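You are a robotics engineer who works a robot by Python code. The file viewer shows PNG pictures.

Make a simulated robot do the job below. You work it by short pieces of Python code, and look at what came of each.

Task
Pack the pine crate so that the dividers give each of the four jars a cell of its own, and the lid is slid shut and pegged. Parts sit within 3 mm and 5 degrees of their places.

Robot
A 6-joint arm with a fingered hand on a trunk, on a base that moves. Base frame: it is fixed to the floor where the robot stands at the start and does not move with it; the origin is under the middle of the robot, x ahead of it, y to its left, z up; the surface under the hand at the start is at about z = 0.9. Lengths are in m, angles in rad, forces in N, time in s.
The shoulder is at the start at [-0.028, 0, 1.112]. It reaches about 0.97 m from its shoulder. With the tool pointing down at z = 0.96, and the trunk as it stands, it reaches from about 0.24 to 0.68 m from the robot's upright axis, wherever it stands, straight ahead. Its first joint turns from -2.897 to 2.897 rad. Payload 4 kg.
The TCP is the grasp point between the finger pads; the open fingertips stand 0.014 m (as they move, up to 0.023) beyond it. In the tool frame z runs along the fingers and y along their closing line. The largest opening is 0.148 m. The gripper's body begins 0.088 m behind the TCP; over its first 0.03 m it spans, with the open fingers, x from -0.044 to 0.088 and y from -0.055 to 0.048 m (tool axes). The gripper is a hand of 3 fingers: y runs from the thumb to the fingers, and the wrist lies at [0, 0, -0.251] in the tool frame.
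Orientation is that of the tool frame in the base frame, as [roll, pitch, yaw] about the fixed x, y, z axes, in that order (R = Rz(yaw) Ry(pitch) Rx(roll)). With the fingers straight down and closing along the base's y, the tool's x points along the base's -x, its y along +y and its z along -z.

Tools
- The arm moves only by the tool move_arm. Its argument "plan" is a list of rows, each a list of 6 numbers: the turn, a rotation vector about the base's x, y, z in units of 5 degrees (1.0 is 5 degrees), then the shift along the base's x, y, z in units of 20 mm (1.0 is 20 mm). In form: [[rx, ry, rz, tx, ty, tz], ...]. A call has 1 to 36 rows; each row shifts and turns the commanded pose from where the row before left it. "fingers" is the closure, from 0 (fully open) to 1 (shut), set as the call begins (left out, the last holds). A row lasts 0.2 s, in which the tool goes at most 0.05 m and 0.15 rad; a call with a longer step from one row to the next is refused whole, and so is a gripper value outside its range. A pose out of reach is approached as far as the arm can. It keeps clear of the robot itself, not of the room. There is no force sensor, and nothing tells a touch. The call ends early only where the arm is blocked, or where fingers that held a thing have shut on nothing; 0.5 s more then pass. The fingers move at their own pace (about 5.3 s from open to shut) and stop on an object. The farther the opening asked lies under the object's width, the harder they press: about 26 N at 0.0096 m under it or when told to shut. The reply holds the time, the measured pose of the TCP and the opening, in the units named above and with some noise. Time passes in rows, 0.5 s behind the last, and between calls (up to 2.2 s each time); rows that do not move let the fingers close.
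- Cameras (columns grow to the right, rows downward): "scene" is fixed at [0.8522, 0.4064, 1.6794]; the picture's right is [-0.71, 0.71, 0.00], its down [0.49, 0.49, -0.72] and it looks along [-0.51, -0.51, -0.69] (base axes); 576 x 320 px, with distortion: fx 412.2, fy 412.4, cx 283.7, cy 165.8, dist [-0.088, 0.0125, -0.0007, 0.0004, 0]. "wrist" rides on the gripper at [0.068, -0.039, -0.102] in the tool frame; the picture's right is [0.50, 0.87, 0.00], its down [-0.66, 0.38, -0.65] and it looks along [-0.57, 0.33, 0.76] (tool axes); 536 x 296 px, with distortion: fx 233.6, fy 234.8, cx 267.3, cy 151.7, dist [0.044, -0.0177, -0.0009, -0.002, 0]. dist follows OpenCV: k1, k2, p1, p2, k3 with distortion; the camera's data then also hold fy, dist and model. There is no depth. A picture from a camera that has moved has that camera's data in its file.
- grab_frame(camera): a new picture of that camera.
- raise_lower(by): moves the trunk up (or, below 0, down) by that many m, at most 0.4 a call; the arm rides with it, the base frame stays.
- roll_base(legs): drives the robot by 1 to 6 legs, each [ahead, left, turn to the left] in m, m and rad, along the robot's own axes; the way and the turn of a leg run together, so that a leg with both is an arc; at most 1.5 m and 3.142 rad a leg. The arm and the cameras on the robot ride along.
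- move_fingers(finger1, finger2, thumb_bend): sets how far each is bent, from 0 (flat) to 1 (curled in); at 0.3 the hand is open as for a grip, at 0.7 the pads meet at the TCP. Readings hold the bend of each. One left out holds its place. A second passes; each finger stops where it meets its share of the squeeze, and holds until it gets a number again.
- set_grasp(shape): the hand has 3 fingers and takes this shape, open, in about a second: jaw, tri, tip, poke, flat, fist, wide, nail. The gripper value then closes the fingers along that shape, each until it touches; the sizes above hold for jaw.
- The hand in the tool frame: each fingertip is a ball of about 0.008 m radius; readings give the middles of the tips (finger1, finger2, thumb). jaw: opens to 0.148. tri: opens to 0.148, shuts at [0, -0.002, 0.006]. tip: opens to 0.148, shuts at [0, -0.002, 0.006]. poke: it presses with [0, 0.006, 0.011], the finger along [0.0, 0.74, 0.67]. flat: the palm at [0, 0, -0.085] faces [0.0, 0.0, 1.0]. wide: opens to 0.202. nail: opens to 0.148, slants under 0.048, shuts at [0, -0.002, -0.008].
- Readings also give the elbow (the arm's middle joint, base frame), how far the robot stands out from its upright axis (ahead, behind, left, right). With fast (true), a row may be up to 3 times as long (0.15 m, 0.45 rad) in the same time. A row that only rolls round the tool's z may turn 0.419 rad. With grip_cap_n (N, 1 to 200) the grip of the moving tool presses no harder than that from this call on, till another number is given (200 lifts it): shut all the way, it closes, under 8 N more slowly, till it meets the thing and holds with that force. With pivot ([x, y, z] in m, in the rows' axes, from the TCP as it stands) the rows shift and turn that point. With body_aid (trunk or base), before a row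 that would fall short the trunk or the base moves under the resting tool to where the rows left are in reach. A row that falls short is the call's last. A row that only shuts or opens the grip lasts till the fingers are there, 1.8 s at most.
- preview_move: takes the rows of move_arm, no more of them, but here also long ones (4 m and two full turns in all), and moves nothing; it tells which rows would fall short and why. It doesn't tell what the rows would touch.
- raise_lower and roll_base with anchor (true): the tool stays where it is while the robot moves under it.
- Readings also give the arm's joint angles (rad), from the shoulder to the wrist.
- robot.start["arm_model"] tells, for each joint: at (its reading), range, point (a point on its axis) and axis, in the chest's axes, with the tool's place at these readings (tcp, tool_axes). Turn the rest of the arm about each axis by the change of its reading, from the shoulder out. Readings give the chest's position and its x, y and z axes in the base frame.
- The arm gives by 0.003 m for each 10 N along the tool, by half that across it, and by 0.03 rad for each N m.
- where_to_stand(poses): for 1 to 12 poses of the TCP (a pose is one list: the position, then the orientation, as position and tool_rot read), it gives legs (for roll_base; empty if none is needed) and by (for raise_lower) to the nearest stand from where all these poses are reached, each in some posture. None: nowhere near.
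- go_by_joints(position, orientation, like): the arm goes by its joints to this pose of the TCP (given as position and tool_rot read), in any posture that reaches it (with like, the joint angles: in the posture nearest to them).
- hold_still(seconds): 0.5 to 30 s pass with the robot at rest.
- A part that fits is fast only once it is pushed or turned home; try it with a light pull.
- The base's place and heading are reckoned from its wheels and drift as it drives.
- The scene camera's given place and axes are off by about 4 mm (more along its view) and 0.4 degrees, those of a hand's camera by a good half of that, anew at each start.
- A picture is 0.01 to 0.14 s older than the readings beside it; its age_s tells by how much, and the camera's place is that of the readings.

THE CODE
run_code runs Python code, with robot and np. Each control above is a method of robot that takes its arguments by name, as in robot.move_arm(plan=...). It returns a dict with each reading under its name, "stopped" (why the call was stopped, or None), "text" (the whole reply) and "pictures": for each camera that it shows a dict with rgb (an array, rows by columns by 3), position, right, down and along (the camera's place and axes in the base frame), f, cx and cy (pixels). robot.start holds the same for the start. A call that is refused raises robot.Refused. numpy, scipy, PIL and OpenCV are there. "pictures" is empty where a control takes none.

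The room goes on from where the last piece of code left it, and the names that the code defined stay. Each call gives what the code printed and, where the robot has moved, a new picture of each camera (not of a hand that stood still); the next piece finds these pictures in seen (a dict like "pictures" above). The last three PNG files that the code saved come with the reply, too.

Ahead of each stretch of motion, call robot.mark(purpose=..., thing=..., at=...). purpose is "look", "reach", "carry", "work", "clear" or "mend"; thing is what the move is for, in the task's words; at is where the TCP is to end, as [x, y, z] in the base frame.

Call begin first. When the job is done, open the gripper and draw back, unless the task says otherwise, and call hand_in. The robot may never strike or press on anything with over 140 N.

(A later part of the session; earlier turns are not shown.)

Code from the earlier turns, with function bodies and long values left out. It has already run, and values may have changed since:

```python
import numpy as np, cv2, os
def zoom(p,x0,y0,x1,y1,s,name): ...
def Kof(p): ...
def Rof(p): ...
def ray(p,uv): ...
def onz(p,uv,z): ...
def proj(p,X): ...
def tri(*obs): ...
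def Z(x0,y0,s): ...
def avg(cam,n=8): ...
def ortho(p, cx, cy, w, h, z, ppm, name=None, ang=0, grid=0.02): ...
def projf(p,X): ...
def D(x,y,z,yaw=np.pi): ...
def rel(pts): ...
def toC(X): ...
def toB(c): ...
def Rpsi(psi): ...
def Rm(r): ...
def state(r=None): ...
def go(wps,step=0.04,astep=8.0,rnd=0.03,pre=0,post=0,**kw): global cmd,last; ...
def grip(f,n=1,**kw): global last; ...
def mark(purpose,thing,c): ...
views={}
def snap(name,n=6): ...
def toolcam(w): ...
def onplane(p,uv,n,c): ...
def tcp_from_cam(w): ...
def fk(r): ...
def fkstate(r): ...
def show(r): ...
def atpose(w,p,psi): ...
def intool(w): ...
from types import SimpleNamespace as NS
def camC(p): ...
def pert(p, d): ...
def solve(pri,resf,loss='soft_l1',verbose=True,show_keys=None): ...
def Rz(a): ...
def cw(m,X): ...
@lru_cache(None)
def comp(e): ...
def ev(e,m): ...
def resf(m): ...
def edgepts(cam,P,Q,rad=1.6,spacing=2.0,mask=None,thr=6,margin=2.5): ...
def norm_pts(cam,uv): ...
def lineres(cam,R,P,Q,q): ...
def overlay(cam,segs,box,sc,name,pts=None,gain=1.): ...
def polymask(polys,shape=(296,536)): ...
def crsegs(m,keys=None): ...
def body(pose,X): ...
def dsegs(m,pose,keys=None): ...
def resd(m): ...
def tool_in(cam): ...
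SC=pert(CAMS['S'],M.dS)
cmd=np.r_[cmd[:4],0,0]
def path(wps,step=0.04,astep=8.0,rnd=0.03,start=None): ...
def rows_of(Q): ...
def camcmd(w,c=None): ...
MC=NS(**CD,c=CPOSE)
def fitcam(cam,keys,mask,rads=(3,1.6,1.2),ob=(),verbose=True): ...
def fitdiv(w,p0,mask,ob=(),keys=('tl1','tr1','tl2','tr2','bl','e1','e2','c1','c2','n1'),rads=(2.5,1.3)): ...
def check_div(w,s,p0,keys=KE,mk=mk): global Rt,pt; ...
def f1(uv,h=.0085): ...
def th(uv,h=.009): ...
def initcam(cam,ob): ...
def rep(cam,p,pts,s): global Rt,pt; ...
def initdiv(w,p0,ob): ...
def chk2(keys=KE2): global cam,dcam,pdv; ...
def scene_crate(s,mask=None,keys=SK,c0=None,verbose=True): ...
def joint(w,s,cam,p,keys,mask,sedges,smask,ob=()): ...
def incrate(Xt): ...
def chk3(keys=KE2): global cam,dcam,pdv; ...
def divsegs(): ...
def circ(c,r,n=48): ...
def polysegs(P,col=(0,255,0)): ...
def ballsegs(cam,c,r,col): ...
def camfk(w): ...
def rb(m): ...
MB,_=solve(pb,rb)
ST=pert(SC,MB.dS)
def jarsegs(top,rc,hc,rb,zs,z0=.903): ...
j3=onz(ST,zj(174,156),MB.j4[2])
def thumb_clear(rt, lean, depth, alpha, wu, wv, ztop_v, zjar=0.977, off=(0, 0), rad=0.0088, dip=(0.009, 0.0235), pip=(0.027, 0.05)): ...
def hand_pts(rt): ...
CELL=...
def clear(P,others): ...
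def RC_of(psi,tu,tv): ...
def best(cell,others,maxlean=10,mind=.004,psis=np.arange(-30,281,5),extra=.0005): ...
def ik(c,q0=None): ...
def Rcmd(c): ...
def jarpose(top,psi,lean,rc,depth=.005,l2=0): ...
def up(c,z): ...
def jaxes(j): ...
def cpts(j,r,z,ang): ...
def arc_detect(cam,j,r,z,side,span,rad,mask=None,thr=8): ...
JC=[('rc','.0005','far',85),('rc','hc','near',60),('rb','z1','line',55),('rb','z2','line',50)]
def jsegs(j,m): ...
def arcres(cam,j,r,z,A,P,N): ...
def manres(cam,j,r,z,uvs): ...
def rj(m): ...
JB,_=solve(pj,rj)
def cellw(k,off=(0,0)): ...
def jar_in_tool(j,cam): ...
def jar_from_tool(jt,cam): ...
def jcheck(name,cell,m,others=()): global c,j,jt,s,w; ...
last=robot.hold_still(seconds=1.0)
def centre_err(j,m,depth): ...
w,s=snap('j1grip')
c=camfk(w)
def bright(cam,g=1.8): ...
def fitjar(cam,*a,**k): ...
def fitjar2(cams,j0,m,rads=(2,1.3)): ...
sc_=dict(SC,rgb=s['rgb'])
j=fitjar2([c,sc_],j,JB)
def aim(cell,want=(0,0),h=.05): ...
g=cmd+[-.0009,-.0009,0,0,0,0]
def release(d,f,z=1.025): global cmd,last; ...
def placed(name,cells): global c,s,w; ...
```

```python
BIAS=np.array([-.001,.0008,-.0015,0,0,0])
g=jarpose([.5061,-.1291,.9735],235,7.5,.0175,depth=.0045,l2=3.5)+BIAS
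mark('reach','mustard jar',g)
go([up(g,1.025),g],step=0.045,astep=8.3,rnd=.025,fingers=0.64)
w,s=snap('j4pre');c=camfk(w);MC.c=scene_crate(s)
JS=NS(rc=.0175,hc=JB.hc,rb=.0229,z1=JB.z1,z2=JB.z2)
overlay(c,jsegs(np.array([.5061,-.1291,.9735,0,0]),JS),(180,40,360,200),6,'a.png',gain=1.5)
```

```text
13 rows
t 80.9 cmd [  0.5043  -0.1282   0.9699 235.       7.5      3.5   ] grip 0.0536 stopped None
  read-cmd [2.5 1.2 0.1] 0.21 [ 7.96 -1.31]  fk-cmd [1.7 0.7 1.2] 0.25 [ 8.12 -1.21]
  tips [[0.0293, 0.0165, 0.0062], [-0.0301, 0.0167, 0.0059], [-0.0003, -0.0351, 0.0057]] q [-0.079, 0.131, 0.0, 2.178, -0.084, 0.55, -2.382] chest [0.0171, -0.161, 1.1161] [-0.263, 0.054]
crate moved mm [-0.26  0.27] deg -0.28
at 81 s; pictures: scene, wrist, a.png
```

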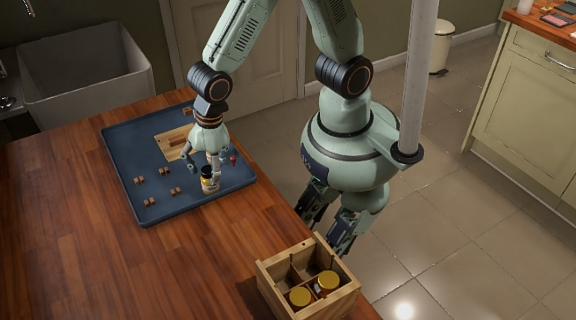

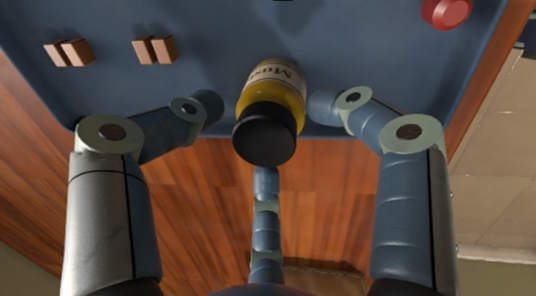

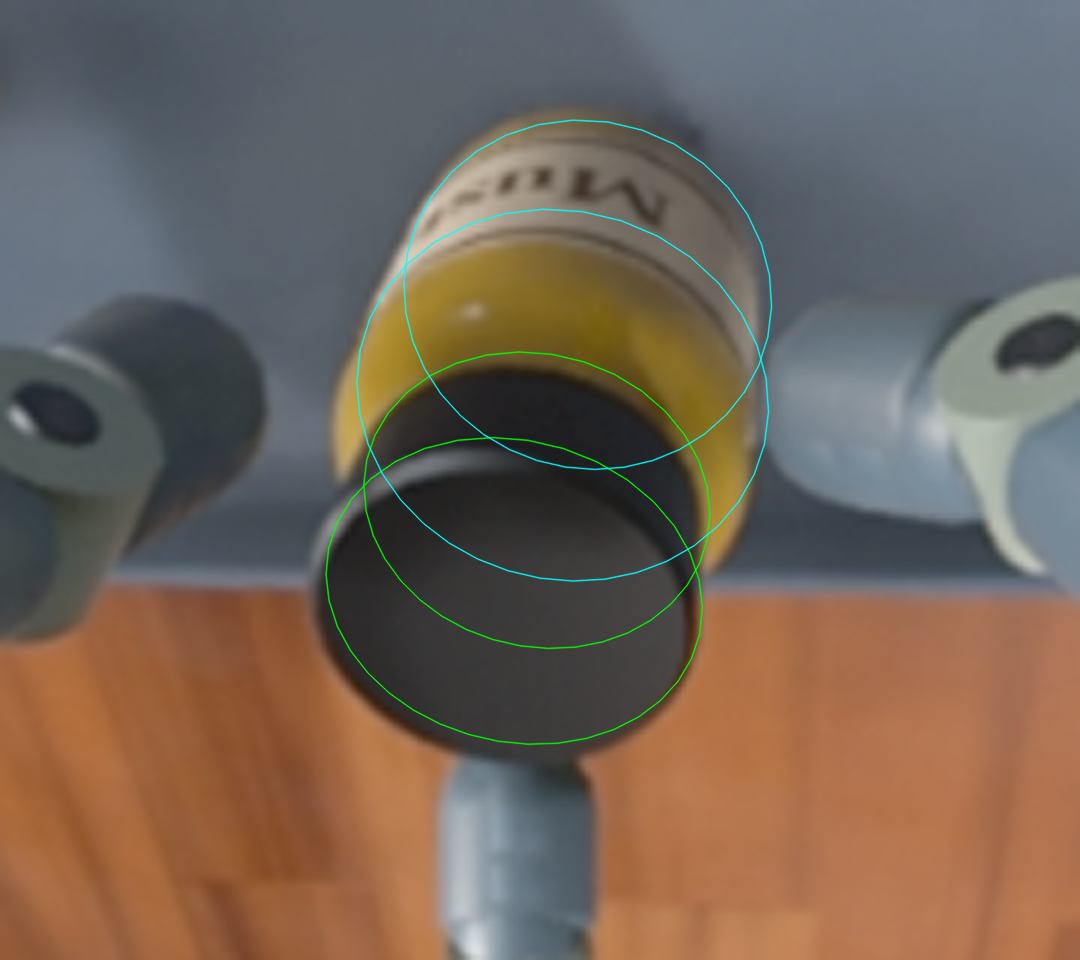

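```python
z9=Z(180,40,6)
MAN=[('rc','.0005',[z9(*u) for u in[(311,590),(380,712),(520,763),(640,730),(700,620)]]),('rc','hc',[z9(*u) for u in[(400,400),(510,366),(620,398),(680,455)]]),('rb','z1',[z9(*u) for u in[(420,266),(540,230),(650,263),(735,358)]]),('rb','z2',[z9(*u) for u in[(470,165),(570,140),(680,178)]])]
JS,_=solve(dict(rc=(.0175,.002),hc=(JB.hc,.0003),rb=(.0229,.002),z1=(JB.z1,.0005),z2=(JB.z2,.0005),j=(np.array([.506,-.128,.9742,0,0]),np.array([.004,.004,.0002,.001,.001]))),lambda m:np.concatenate([manres(c,m.j,float(ev(r,m)),float(ev(z,m)),np.array(u))/.3 for r,z,u in MAN]))
e=centre_err(JS.j,JS,.0043);print(e);assert np.abs(e).max()<.004
go([cmd+np.r_[e,0,0,0]],post=4,fingers=1.0)
w,s=snap('j4grip');c=camfk(w);j,pp=fitjar(c,JS.j,JS,rads=(3,2,1.3));overlay(c,jsegs(j,JS),(180,40,360,200),6,'a.png',pp,gain=1.5);jt=jar_in_tool(j,c)
```

```text
rc 0.018 +- 0.0001
hc 0.0156 +- 0.0003
rb 0.0224 +- 0.0002
z1 0.0353 +- 0.0004
z2 0.0607 +- 0.0004
j [ 0.5072 -0.1276  0.9742 -0.0001 -0.0006] +- [0.0001 0.0002 0.0002 0.001  0.0011]
rms 1.173899695172351 n 16
[0.0004 0.     0.0011]
5 rows
t 82.3 cmd [  0.5047  -0.1281   0.971  235.       7.5      3.5   ] grip 0.0319 stopped None
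  read-cmd [ 2.2 -0.6  1.3] 0.27 [ 7.95 -1.23]  fk-cmd [1.6 0.6 0.5] 0.35 [ 8.06 -1.22]
  tips [[0.0203, 0.0117, 0.0072], [-0.0177, 0.0093, 0.0063], [-0.0004, -0.0226, 0.0048]] q [-0.079, 0.131, 0.0, 2.176, -0.084, 0.553, -2.384] chest [0.0171, -0.161, 1.1161] [-0.263, 0.054]
j [ 0.5065 -0.1278  0.9742 -0.003  -0.0256] +- [0.0001 0.0002 0.0002 0.0037 0.0046]
rms 0.4812626774347189 n 78
at 82 s; pictures: scene, wrist, a.png
```

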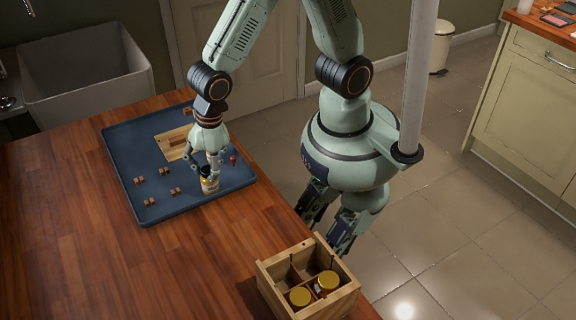

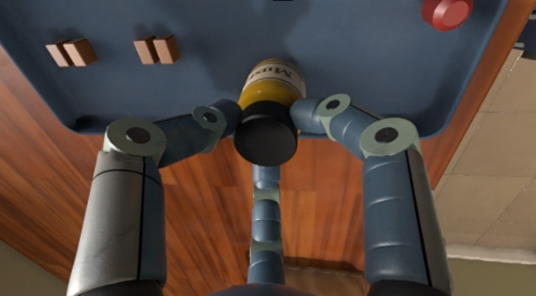

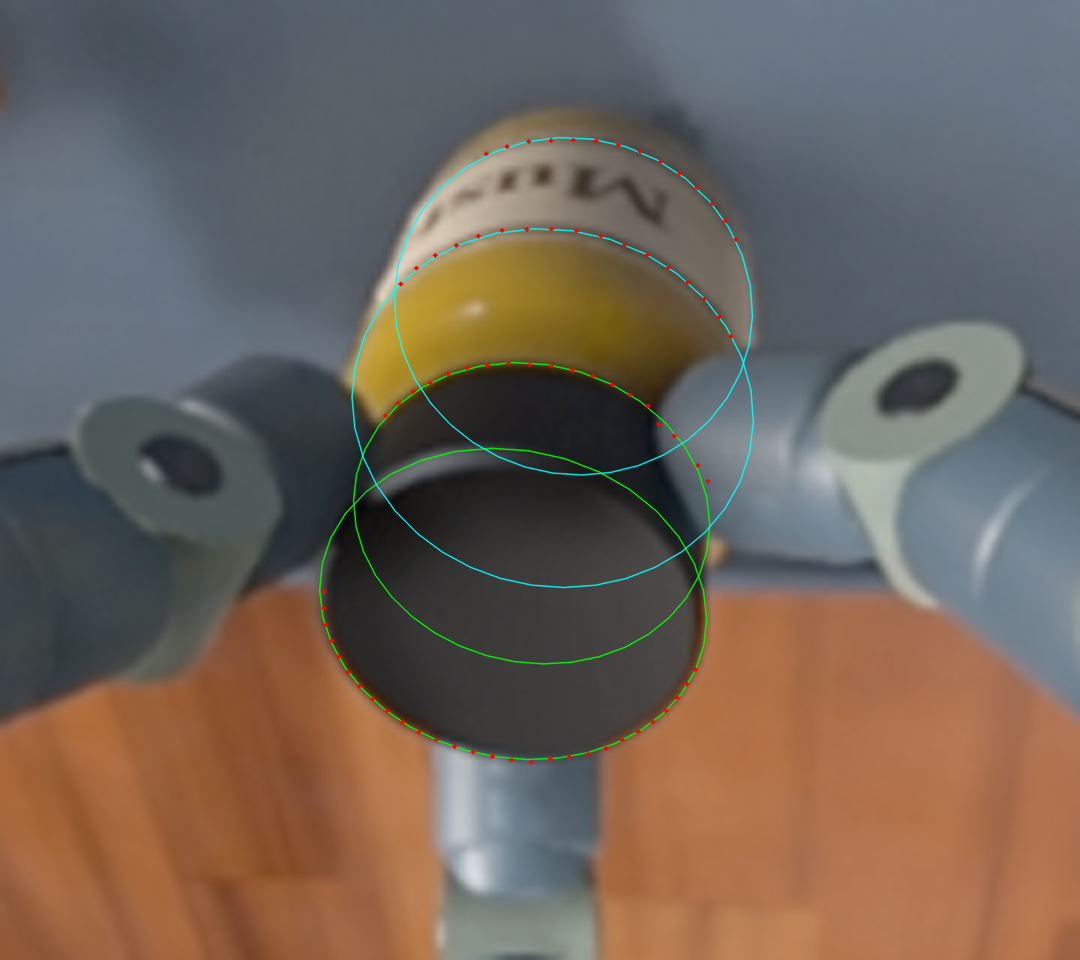

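```python
CELL['FR']=CELL['FR'][:2]+(.018,);CELL['NR']=CELL['NR'][:2]+(.018,)
g=jarpose(cellw('FR',(.0025,.0005)),231,7.5,.018,depth=.0043,l2=3.5)+BIAS+[-.0005,-.0005,0,0,0,0]
mark('carry','mustard jar',g)
go([up(cmd,1.02),[.503,-.08,1.078,234,7.5,3.5],up(g,1.078),up(g,1.060)],step=0.04,rnd=[.02,.04,.012])
jcheck('j4crate','FR',JS,['NL','FL'])
```

```text
14 rows
t 85.6 cmd [  0.4922   0.2227   1.06   231.       7.5      3.5   ] grip 0.0323 stopped None
  read-cmd [ 1.2 -1.1  2.4] 0.43 [ 8.17 -2.09]  fk-cmd [ 1.1 -0.8  2.9] 0.38 [ 8.27 -1.91]
  tips [[0.0203, 0.0117, 0.0072], [-0.0182, 0.0109, 0.0061], [-0.0004, -0.0226, 0.0048]] q [-0.841, 0.38, 0.0, 1.541, -0.272, 1.066, -1.503] chest [0.0171, -0.161, 1.1161] [-0.263, 0.054]
crate moved mm [-0.28  0.28] deg -0.33
j [ 0.4935  0.2218  1.0655 -0.0128 -0.0345] +- [0.0002 0.0002 0.0002 0.0037 0.0048]
rms 0.4797804595418176 n 77
top off [-3.4  0.2 88.6] bottom off [-0.9 -0.7]
  at 0 mm clear f1,f2,th [ 2.2 -2.  -0.3]
  at 0.002 mm clear f1,f2,th [ 2.4 -0.6  0.2]
  at 0.004 mm clear f1,f2,th [2.6 0.9 0.7]
  at 0.006 mm clear f1,f2,th [2.9 2.3 1.2]
  at 0.008 mm clear f1,f2,th [3.6 3.8 1.6]
  at 0.01 mm clear f1,f2,th [4.4 5.3 2.1]
at 86 s; pictures: scene, wrist, a.png, b.png
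```

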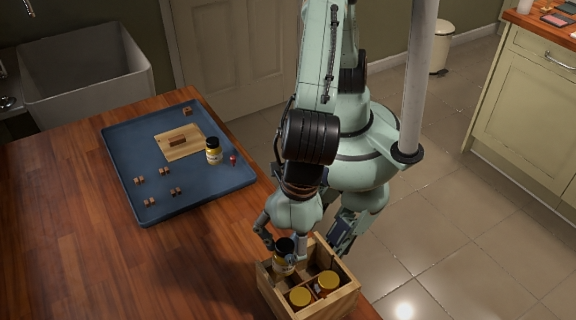

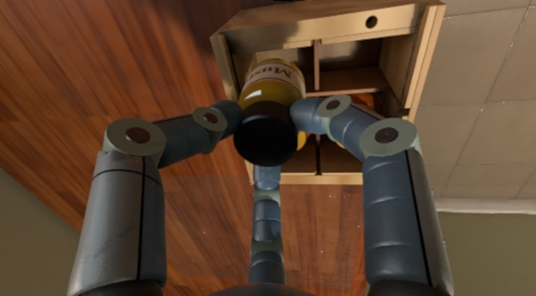

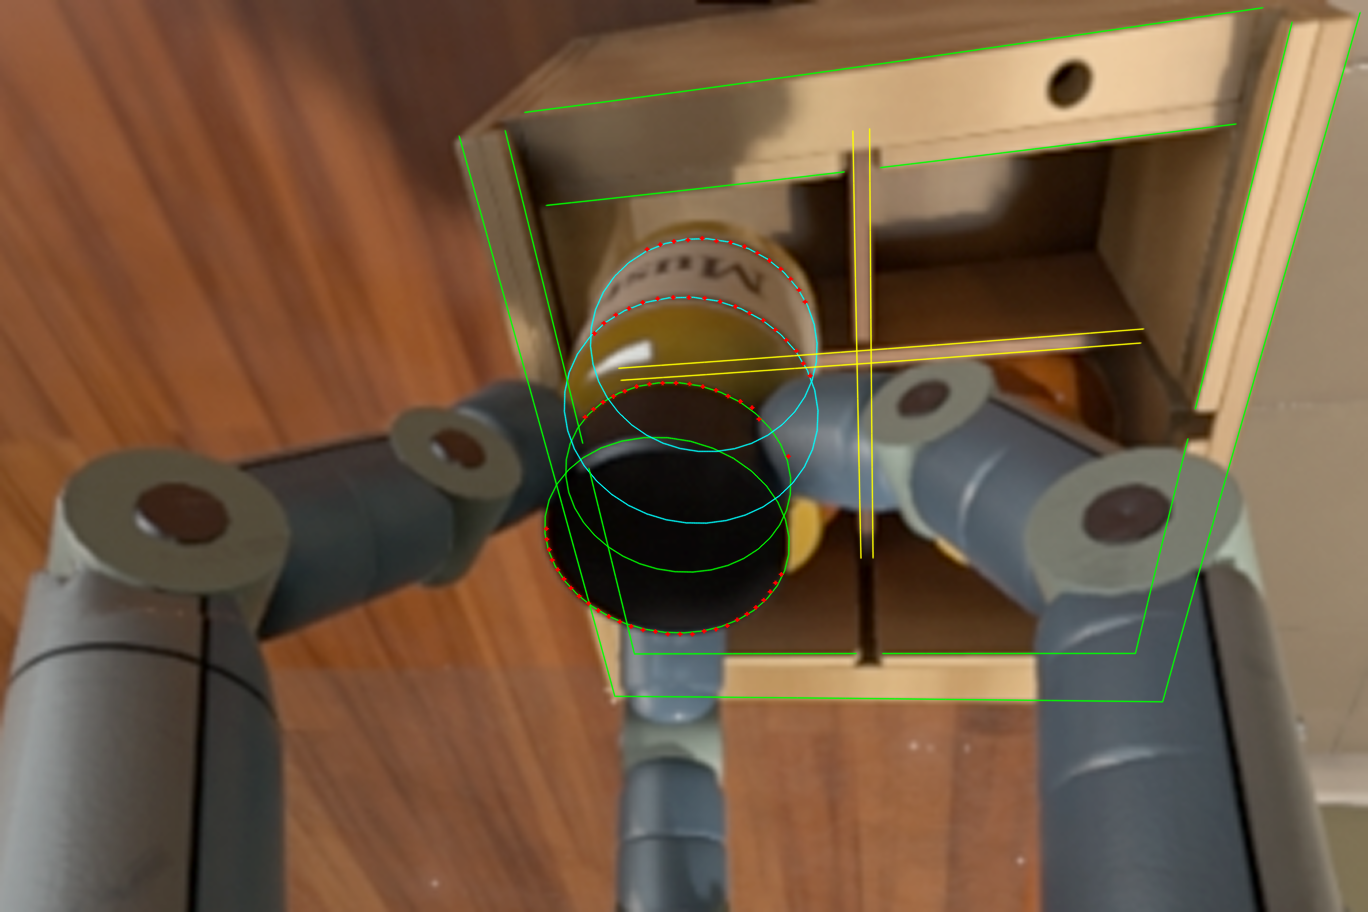

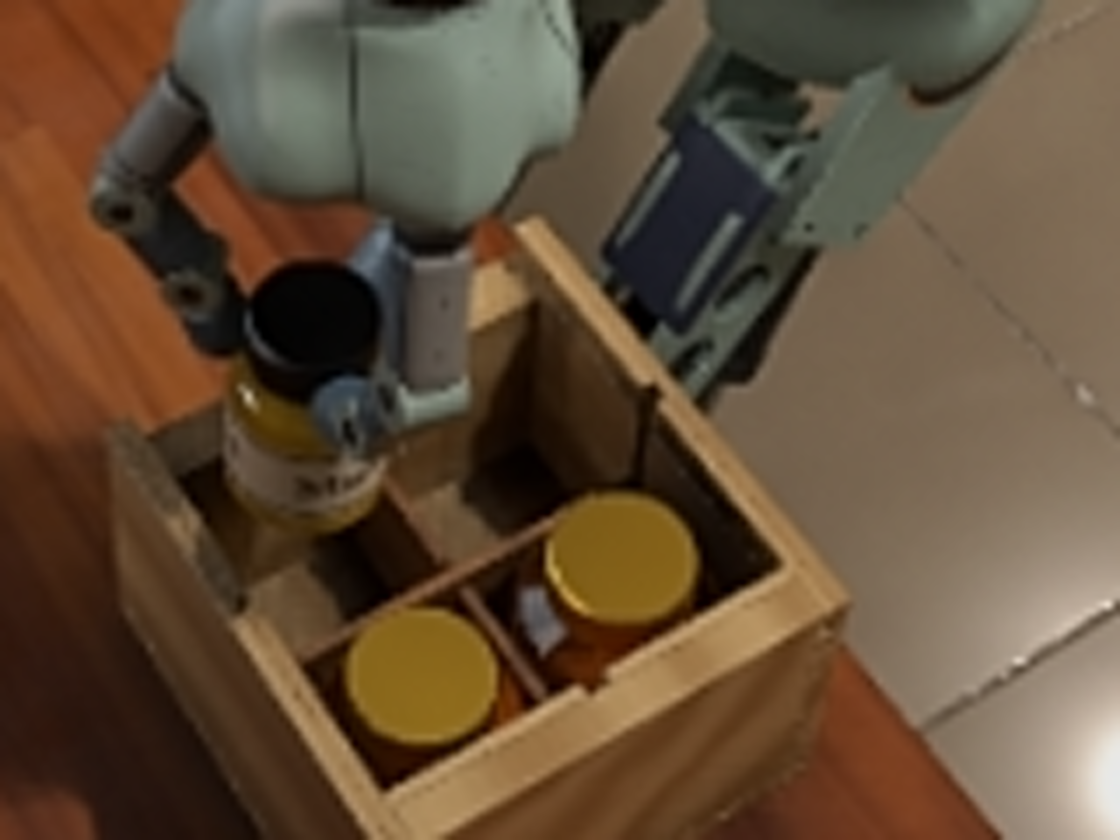

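```python
g=cmd+[.0002,.0005,0,0,0,0]
go([up(g,1.055),up(g,1.060-.0825)],step=0.012,rnd=.003)
jcheck('j4in','FR',JS,['NL','FL'])
```

```text
10 rows
t 88.0 cmd [  0.4924   0.2232   0.9775 231.       7.5      3.5   ] grip 0.0325 stopped None
  read-cmd [ 2.6 -0.8  2.1] 0.37 [ 8.27 -1.96]  fk-cmd [ 1.2 -0.7  2.2] 0.41 [ 8.27 -1.84]
  tips [[0.0203, 0.0117, 0.0072], [-0.0183, 0.0108, 0.0046], [-0.0004, -0.0226, 0.0048]] q [-0.824, 0.476, 0.0, 1.641, -0.307, 0.873, -1.454] chest [0.0169, -0.1614, 1.1162] [-0.263, 0.054]
crate moved mm [-0.36  0.46] deg -0.33
j [ 0.4944  0.2254  0.9795 -0.0171 -0.042 ] +- [0.0002 0.0003 0.0003 0.0082 0.0189]
rms 0.5957956553291898 n 37
top off [-2.4  3.5  2.7] bottom off [0.6 2.3]
  at 0 mm clear f1,f2,th [ 3.  -0.3  0.9]
  at 0.002 mm clear f1,f2,th [3.1 1.1 1.3]
  at 0.004 mm clear f1,f2,th [3.6 2.6 1.9]
  at 0.006 mm clear f1,f2,th [4.3 4.1 2.3]
  at 0.008 mm clear f1,f2,th [5.1 5.6 2.8]
  at 0.01 mm clear f1,f2,th [5.8 7.1 3.2]
at 88 s; pictures: scene, wrist, a.png, b.png
```

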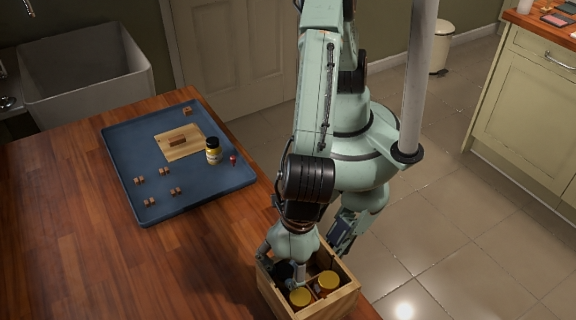

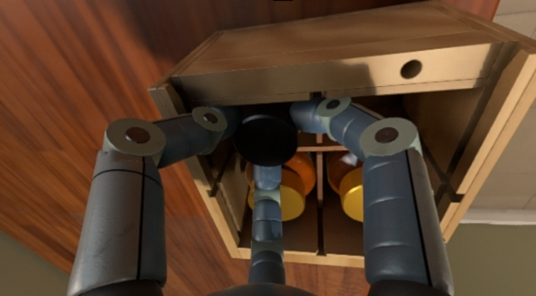

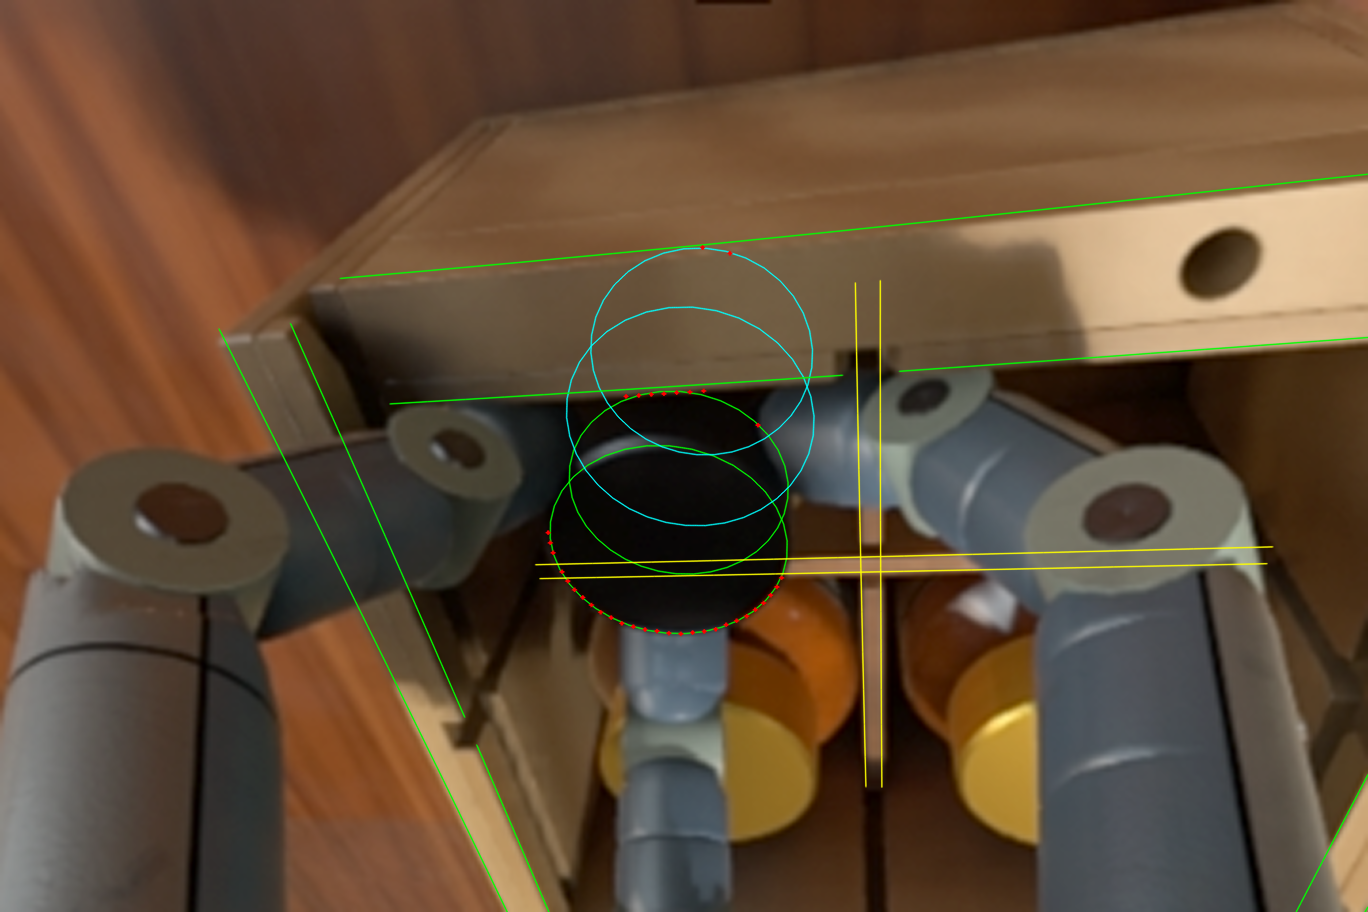

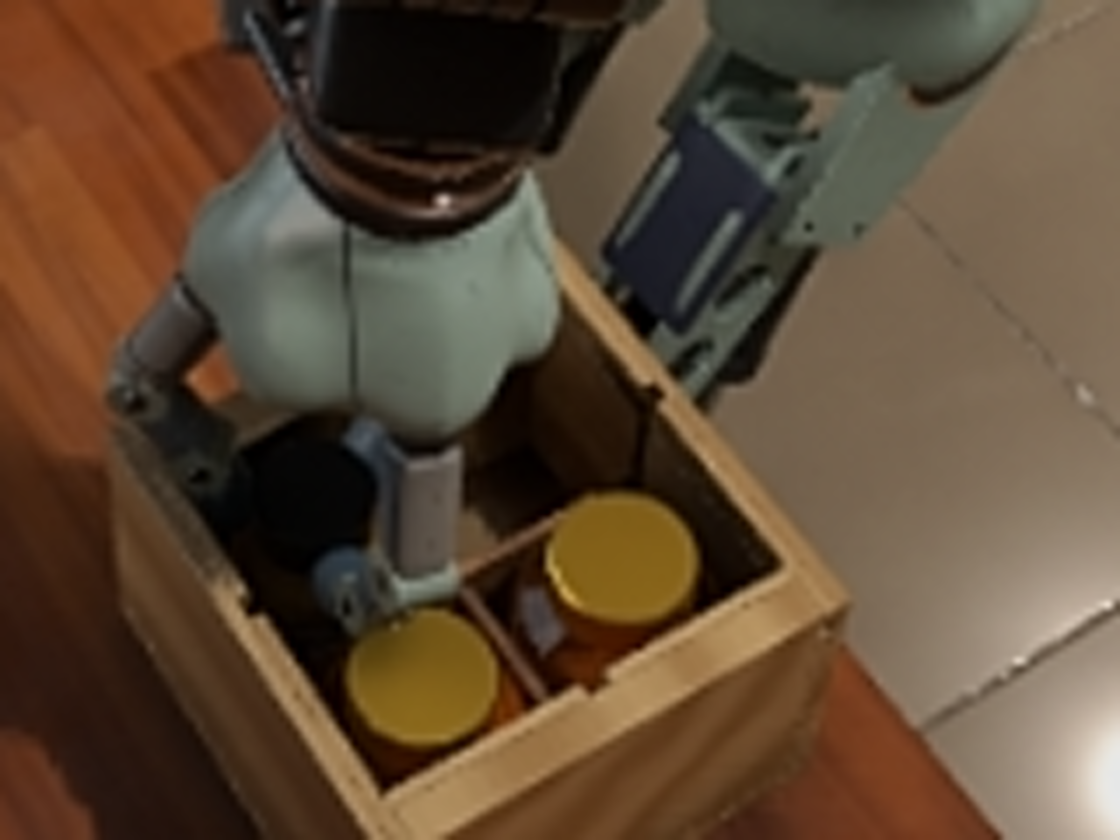

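```python
mark('clear','mustard jar',up(cmd,1.025))
release(np.array([-.0007,.0004,-.0005,0,0,0]),0.742)
placed('j4done',[('FR',JS),('NL',JB),('FL',JB)])
overlay(dict(ST,rgb=s['rgb']),jarsegs(j3,.0175,.016,.023,.028),(140,100,270,215),8,'b.png')
```

```text
t 90.1 cmd [  0.4917   0.2236   1.025  231.       7.5      3.5   ] grip 0.0376 stopped None
  read-cmd [ 2.4 -3.3  1.7] 0.54 [ 8.19 -1.87]  fk-cmd [ 2.  -2.1  2.1] 0.47 [ 8.25 -2.01]
  tips [[0.0242, 0.0134, 0.0061], [-0.0232, 0.013, 0.0059], [0.0002, -0.027, 0.0062]] q [-0.833, 0.417, 0.0, 1.59, -0.286, 0.983, -1.485] chest [0.017, -0.161, 1.1161] [-0.263, 0.054]
crate moved mm [-0.36  0.36] deg -0.35
FR [ 1.  -0.4 -0.7] [-0.  0.]
NL [-2.8  0.9 -2.7] [ 0.     -0.0001]
FL [-1.3  1.5  0.9] [-0. -0.]
at 90 s; pictures: scene, wrist, a.png, b.png
```

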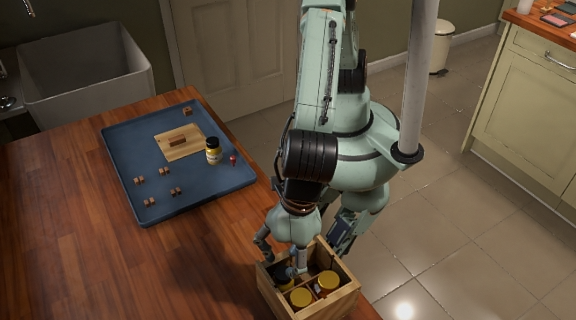

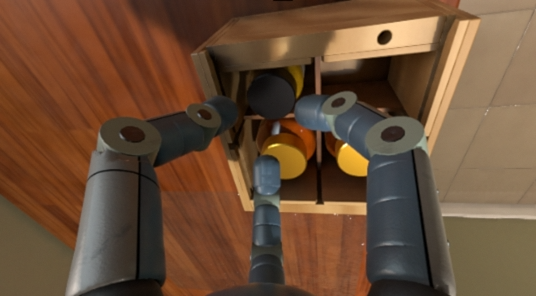

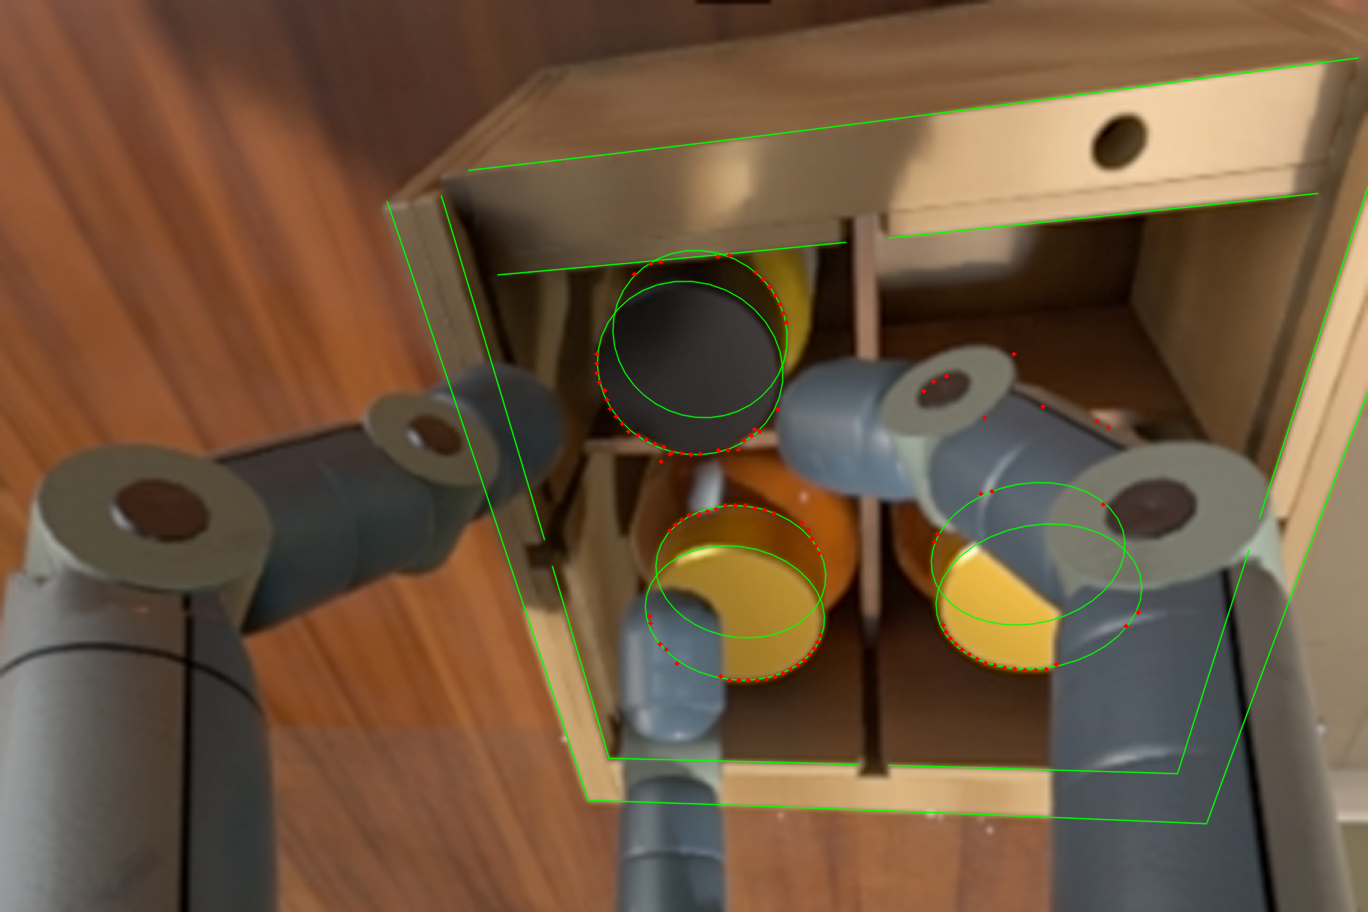

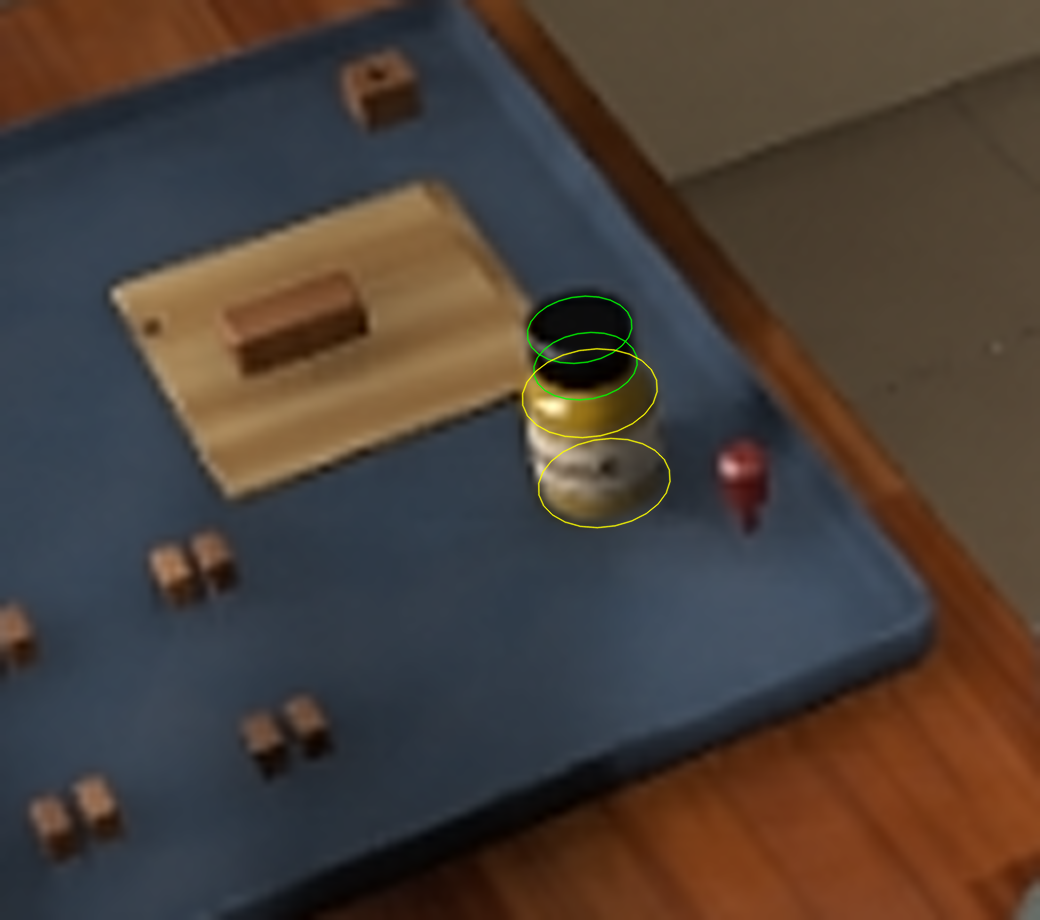

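```python
J3=np.array([.4516,-.2252,.9742,0,0])
g=jarpose(J3[:3],155,7.5,.018,depth=.0043,l2=-3.5)+BIAS
mark('reach','mustard jar',g)
WP=[up(g,1.025),g];print(ik(g))
go(WP,step=0.045,astep=8.3,rnd=.025,fingers=0.64)
w,s=snap('j3pre');c=camfk(w);MC.c=scene_crate(s)
j,pp=fitjar(c,J3,JS,tsig=.002,rads=(5,3,2,1.3));overlay(c,jsegs(j,JS),(180,40,360,200),6,'a.png',pp,gain=1.5)
e=centre_err(j,JS,.0043);print(e)
def scene_jars(s,cells):
    sc_=dict(SC,rgb=s['rgb']);sg=[]
    for k,m in cells:
        j=np.r_[cellw(k),0,0]
        for rad in(2.5,1.5,1.2):
            o=[arc_detect(bright(sc_,1.5),j,m.rc,.0005,'far',100,rad),arc_detect(bright(sc_,1.5),j,m.rc-.0005,.0005,'near',60,rad)]
            mm,_=solve({'x':(j[:2],.005)},lambda x:np.r_[arcres(sc_,np.r_[x.x,j[2:]],m.rc,.0005,*o[0]),arcres(sc_,np.r_[x.x,j[2:]],m.rc-.0005,.0005,*o[1]) if len(o[1][0]) else []]/.3,loss='cauchy',verbose=False);j[:2]=mm.x
        print(k,((j[:2]-cellw(k)[:2])*1e3).round(1));sg+=jsegs(j,m)[:36]
    overlay(sc_,sg,(250,220,370,320),10,'b.png',gain=1.4)
scene_jars(s,[('FR',JS),('NL',JB),('FL',JB)])
```

```text
(array([ 0.131,  0.153,  2.146, -0.122,  0.801, -1.173]), np.float64(0.0))
14 rows
t 93.4 cmd [  0.4512  -0.2239   0.9707 155.       7.5     -3.5   ] grip 0.0527 stopped None
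  read-cmd [ 0.2 -1.3  2.2] -0.19 [-6.33 -5.46]  fk-cmd [ 0.1 -0.9  1.5] -0.19 [-6.43 -5.34]
  tips [[0.0304, 0.0166, 0.0062], [-0.0304, 0.0179, 0.0058], [0.0006, -0.0348, 0.0058]] q [0.133, 0.152, 0.0, 2.142, -0.122, 0.808, -1.176] chest [0.017, -0.161, 1.1161] [-0.263, 0.054]
crate moved mm [-0.27  0.34] deg -0.27
j [ 0.4513 -0.2267  0.9743 -0.0012  0.0013] +- [0.0001 0.0001 0.0003 0.0023 0.0021]
rms 0.5988208961054668 n 78
[ 0.0005 -0.0014  0.0001]
FR [-1.2 -1.7]
NL [-2.5 -2.9]
FL [-1.6  1.9]
at 93 s; pictures: scene, wrist, a.png, b.png
```

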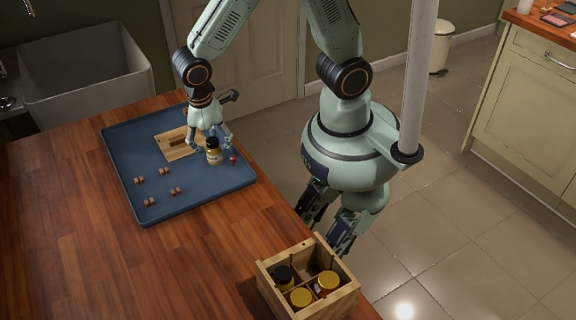

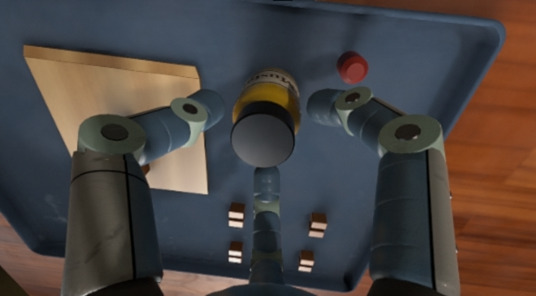

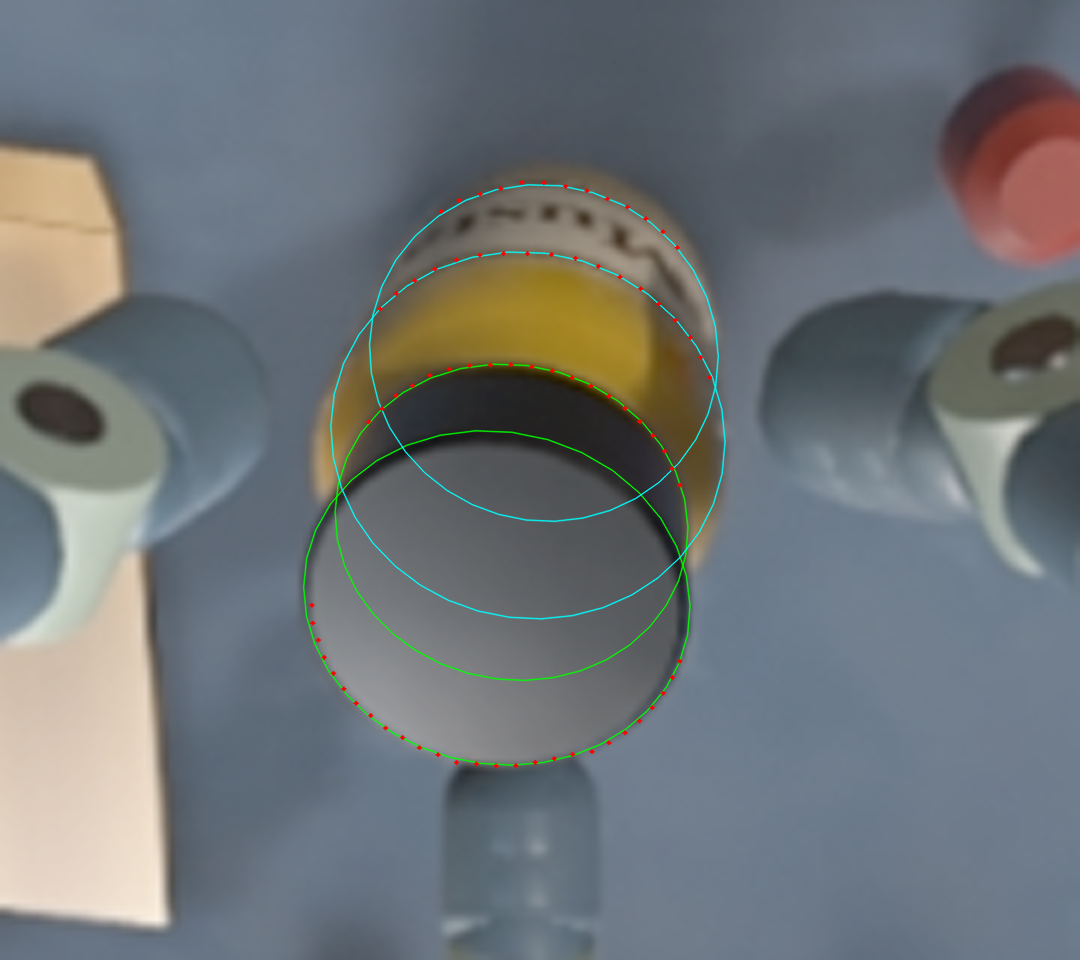

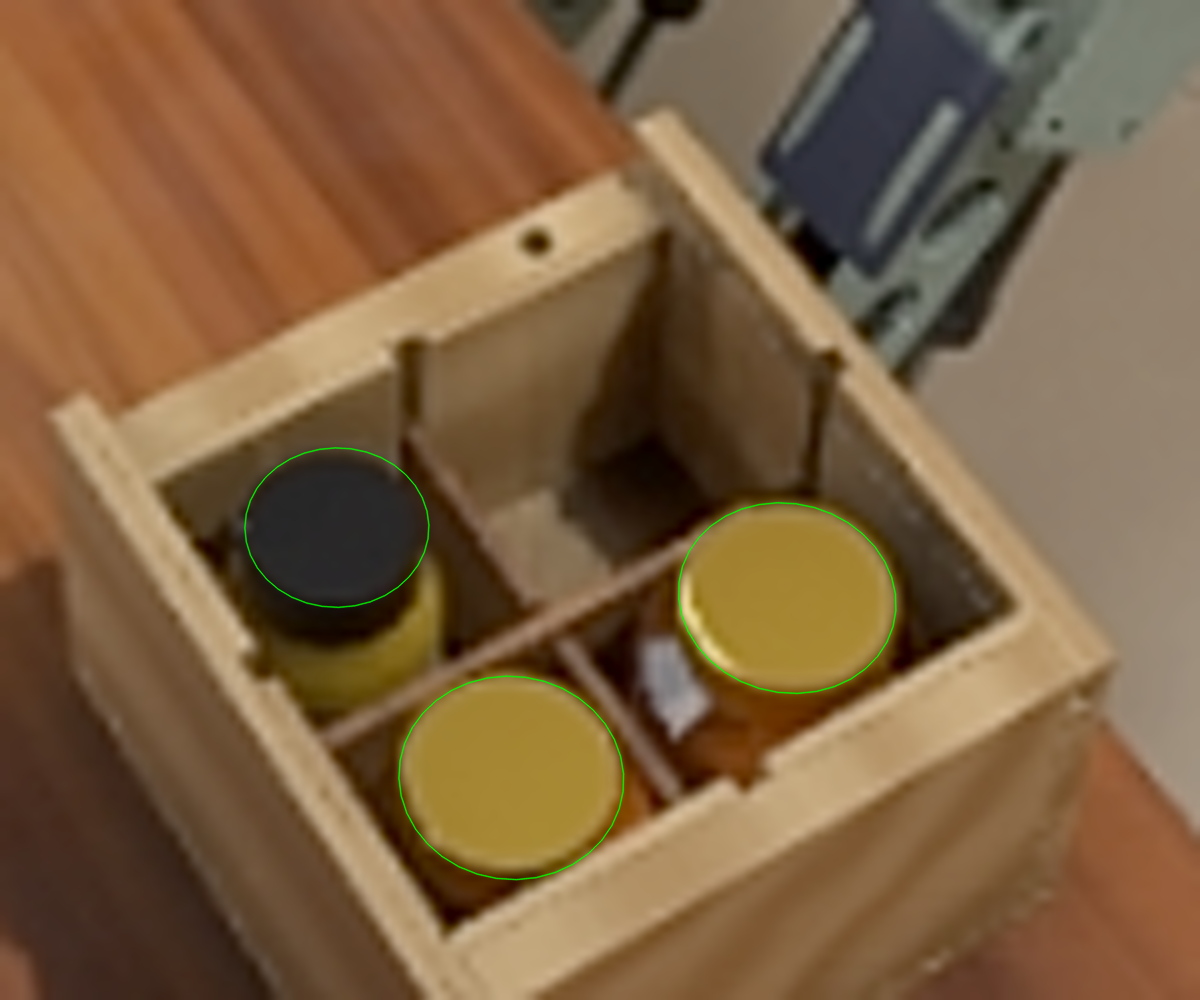

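```python
scene_jars(views['j1pre'][1],[('NL',JB)])
go([cmd+np.r_[e,0,0,0]],post=4,fingers=1.0)
w,s=snap('j3grip');c=camfk(w);j,pp=fitjar(c,j,JS,rads=(3,2,1.3));jt=jar_in_tool(j,c)
assert .028<last['grip_width']<.037
g=jarpose(cellw('NR',(.0025,.0005)),129,7.5,.018,depth=.0043,l2=-3.5)+BIAS
mark('carry','mustard jar',g)
go([up(cmd,1.03),[.449,-.18,1.078,152,7.5,-3.5],up(g,1.078),up(g,1.060)],step=0.04,rnd=[.02,.04,.012])
jcheck('j3crate','NR',JS,['NL','FL','FR'])
```

```text
NL [ 1.1 -1.2]
5 rows
t 94.8 cmd [  0.4518  -0.2253   0.9708 155.       7.5     -3.5   ] grip 0.0323 stopped None
  read-cmd [ 0.5 -1.6  2.1] -0.19 [-6.33 -5.46]  fk-cmd [ 0.6 -0.8  1.2] -0.12 [-6.34 -5.35]
  tips [[0.0205, 0.0121, 0.0058], [-0.0191, 0.0117, 0.0054], [-0.0001, -0.0243, 0.0047]] q [0.136, 0.154, 0.0, 2.14, -0.122, 0.806, -1.18] chest [0.017, -0.161, 1.1161] [-0.263, 0.054]
j [ 0.4521 -0.2266  0.9736 -0.0132  0.0035] +- [0.0002 0.0001 0.0003 0.0057 0.0035]
rms 0.6352605433719773 n 74
16 rows
t 98.4 cmd [  0.434    0.2235   1.06   129.       7.5     -3.5   ] grip 0.0314 stopped None
  read-cmd [ 0.6 -0.4  1.4] -0.31 [-7.98 -1.88]  fk-cmd [0.9 1.3 1.3] -0.35 [-8.   -1.83]
  tips [[0.0192, 0.0129, 0.0069], [-0.0191, 0.0112, 0.0048], [0.0001, -0.0238, 0.0051]] q [-0.826, 0.408, 0.0, 1.497, -0.026, 1.257, 0.161] chest [0.0171, -0.1611, 1.1161] [-0.263, 0.054]
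crate moved mm [-0.31  0.35] deg -0.33
j [ 0.4347  0.2247  1.0635 -0.0055  0.0037] +- [0.0002 0.0001 0.0003 0.0054 0.0043]
rms 0.5886774242575501 n 71
top off [ 3.1  2.7 86.7] bottom off [2.8 2.3]
  at 0 mm clear f1,f2,th [-4.8  1.6  1.3]
  at 0.002 mm clear f1,f2,th [-3.2  2.5  1.8]
  at 0.004 mm clear f1,f2,th [-1.9  3.6  2.3]
  at 0.006 mm clear f1,f2,th [-0.3  4.9  2.8]
  at 0.008 mm clear f1,f2,th [1.1 6.4 3.2]
  at 0.01 mm clear f1,f2,th [2.6 7.7 3.7]
at 98 s; pictures: scene, wrist, a.png, b.png
```

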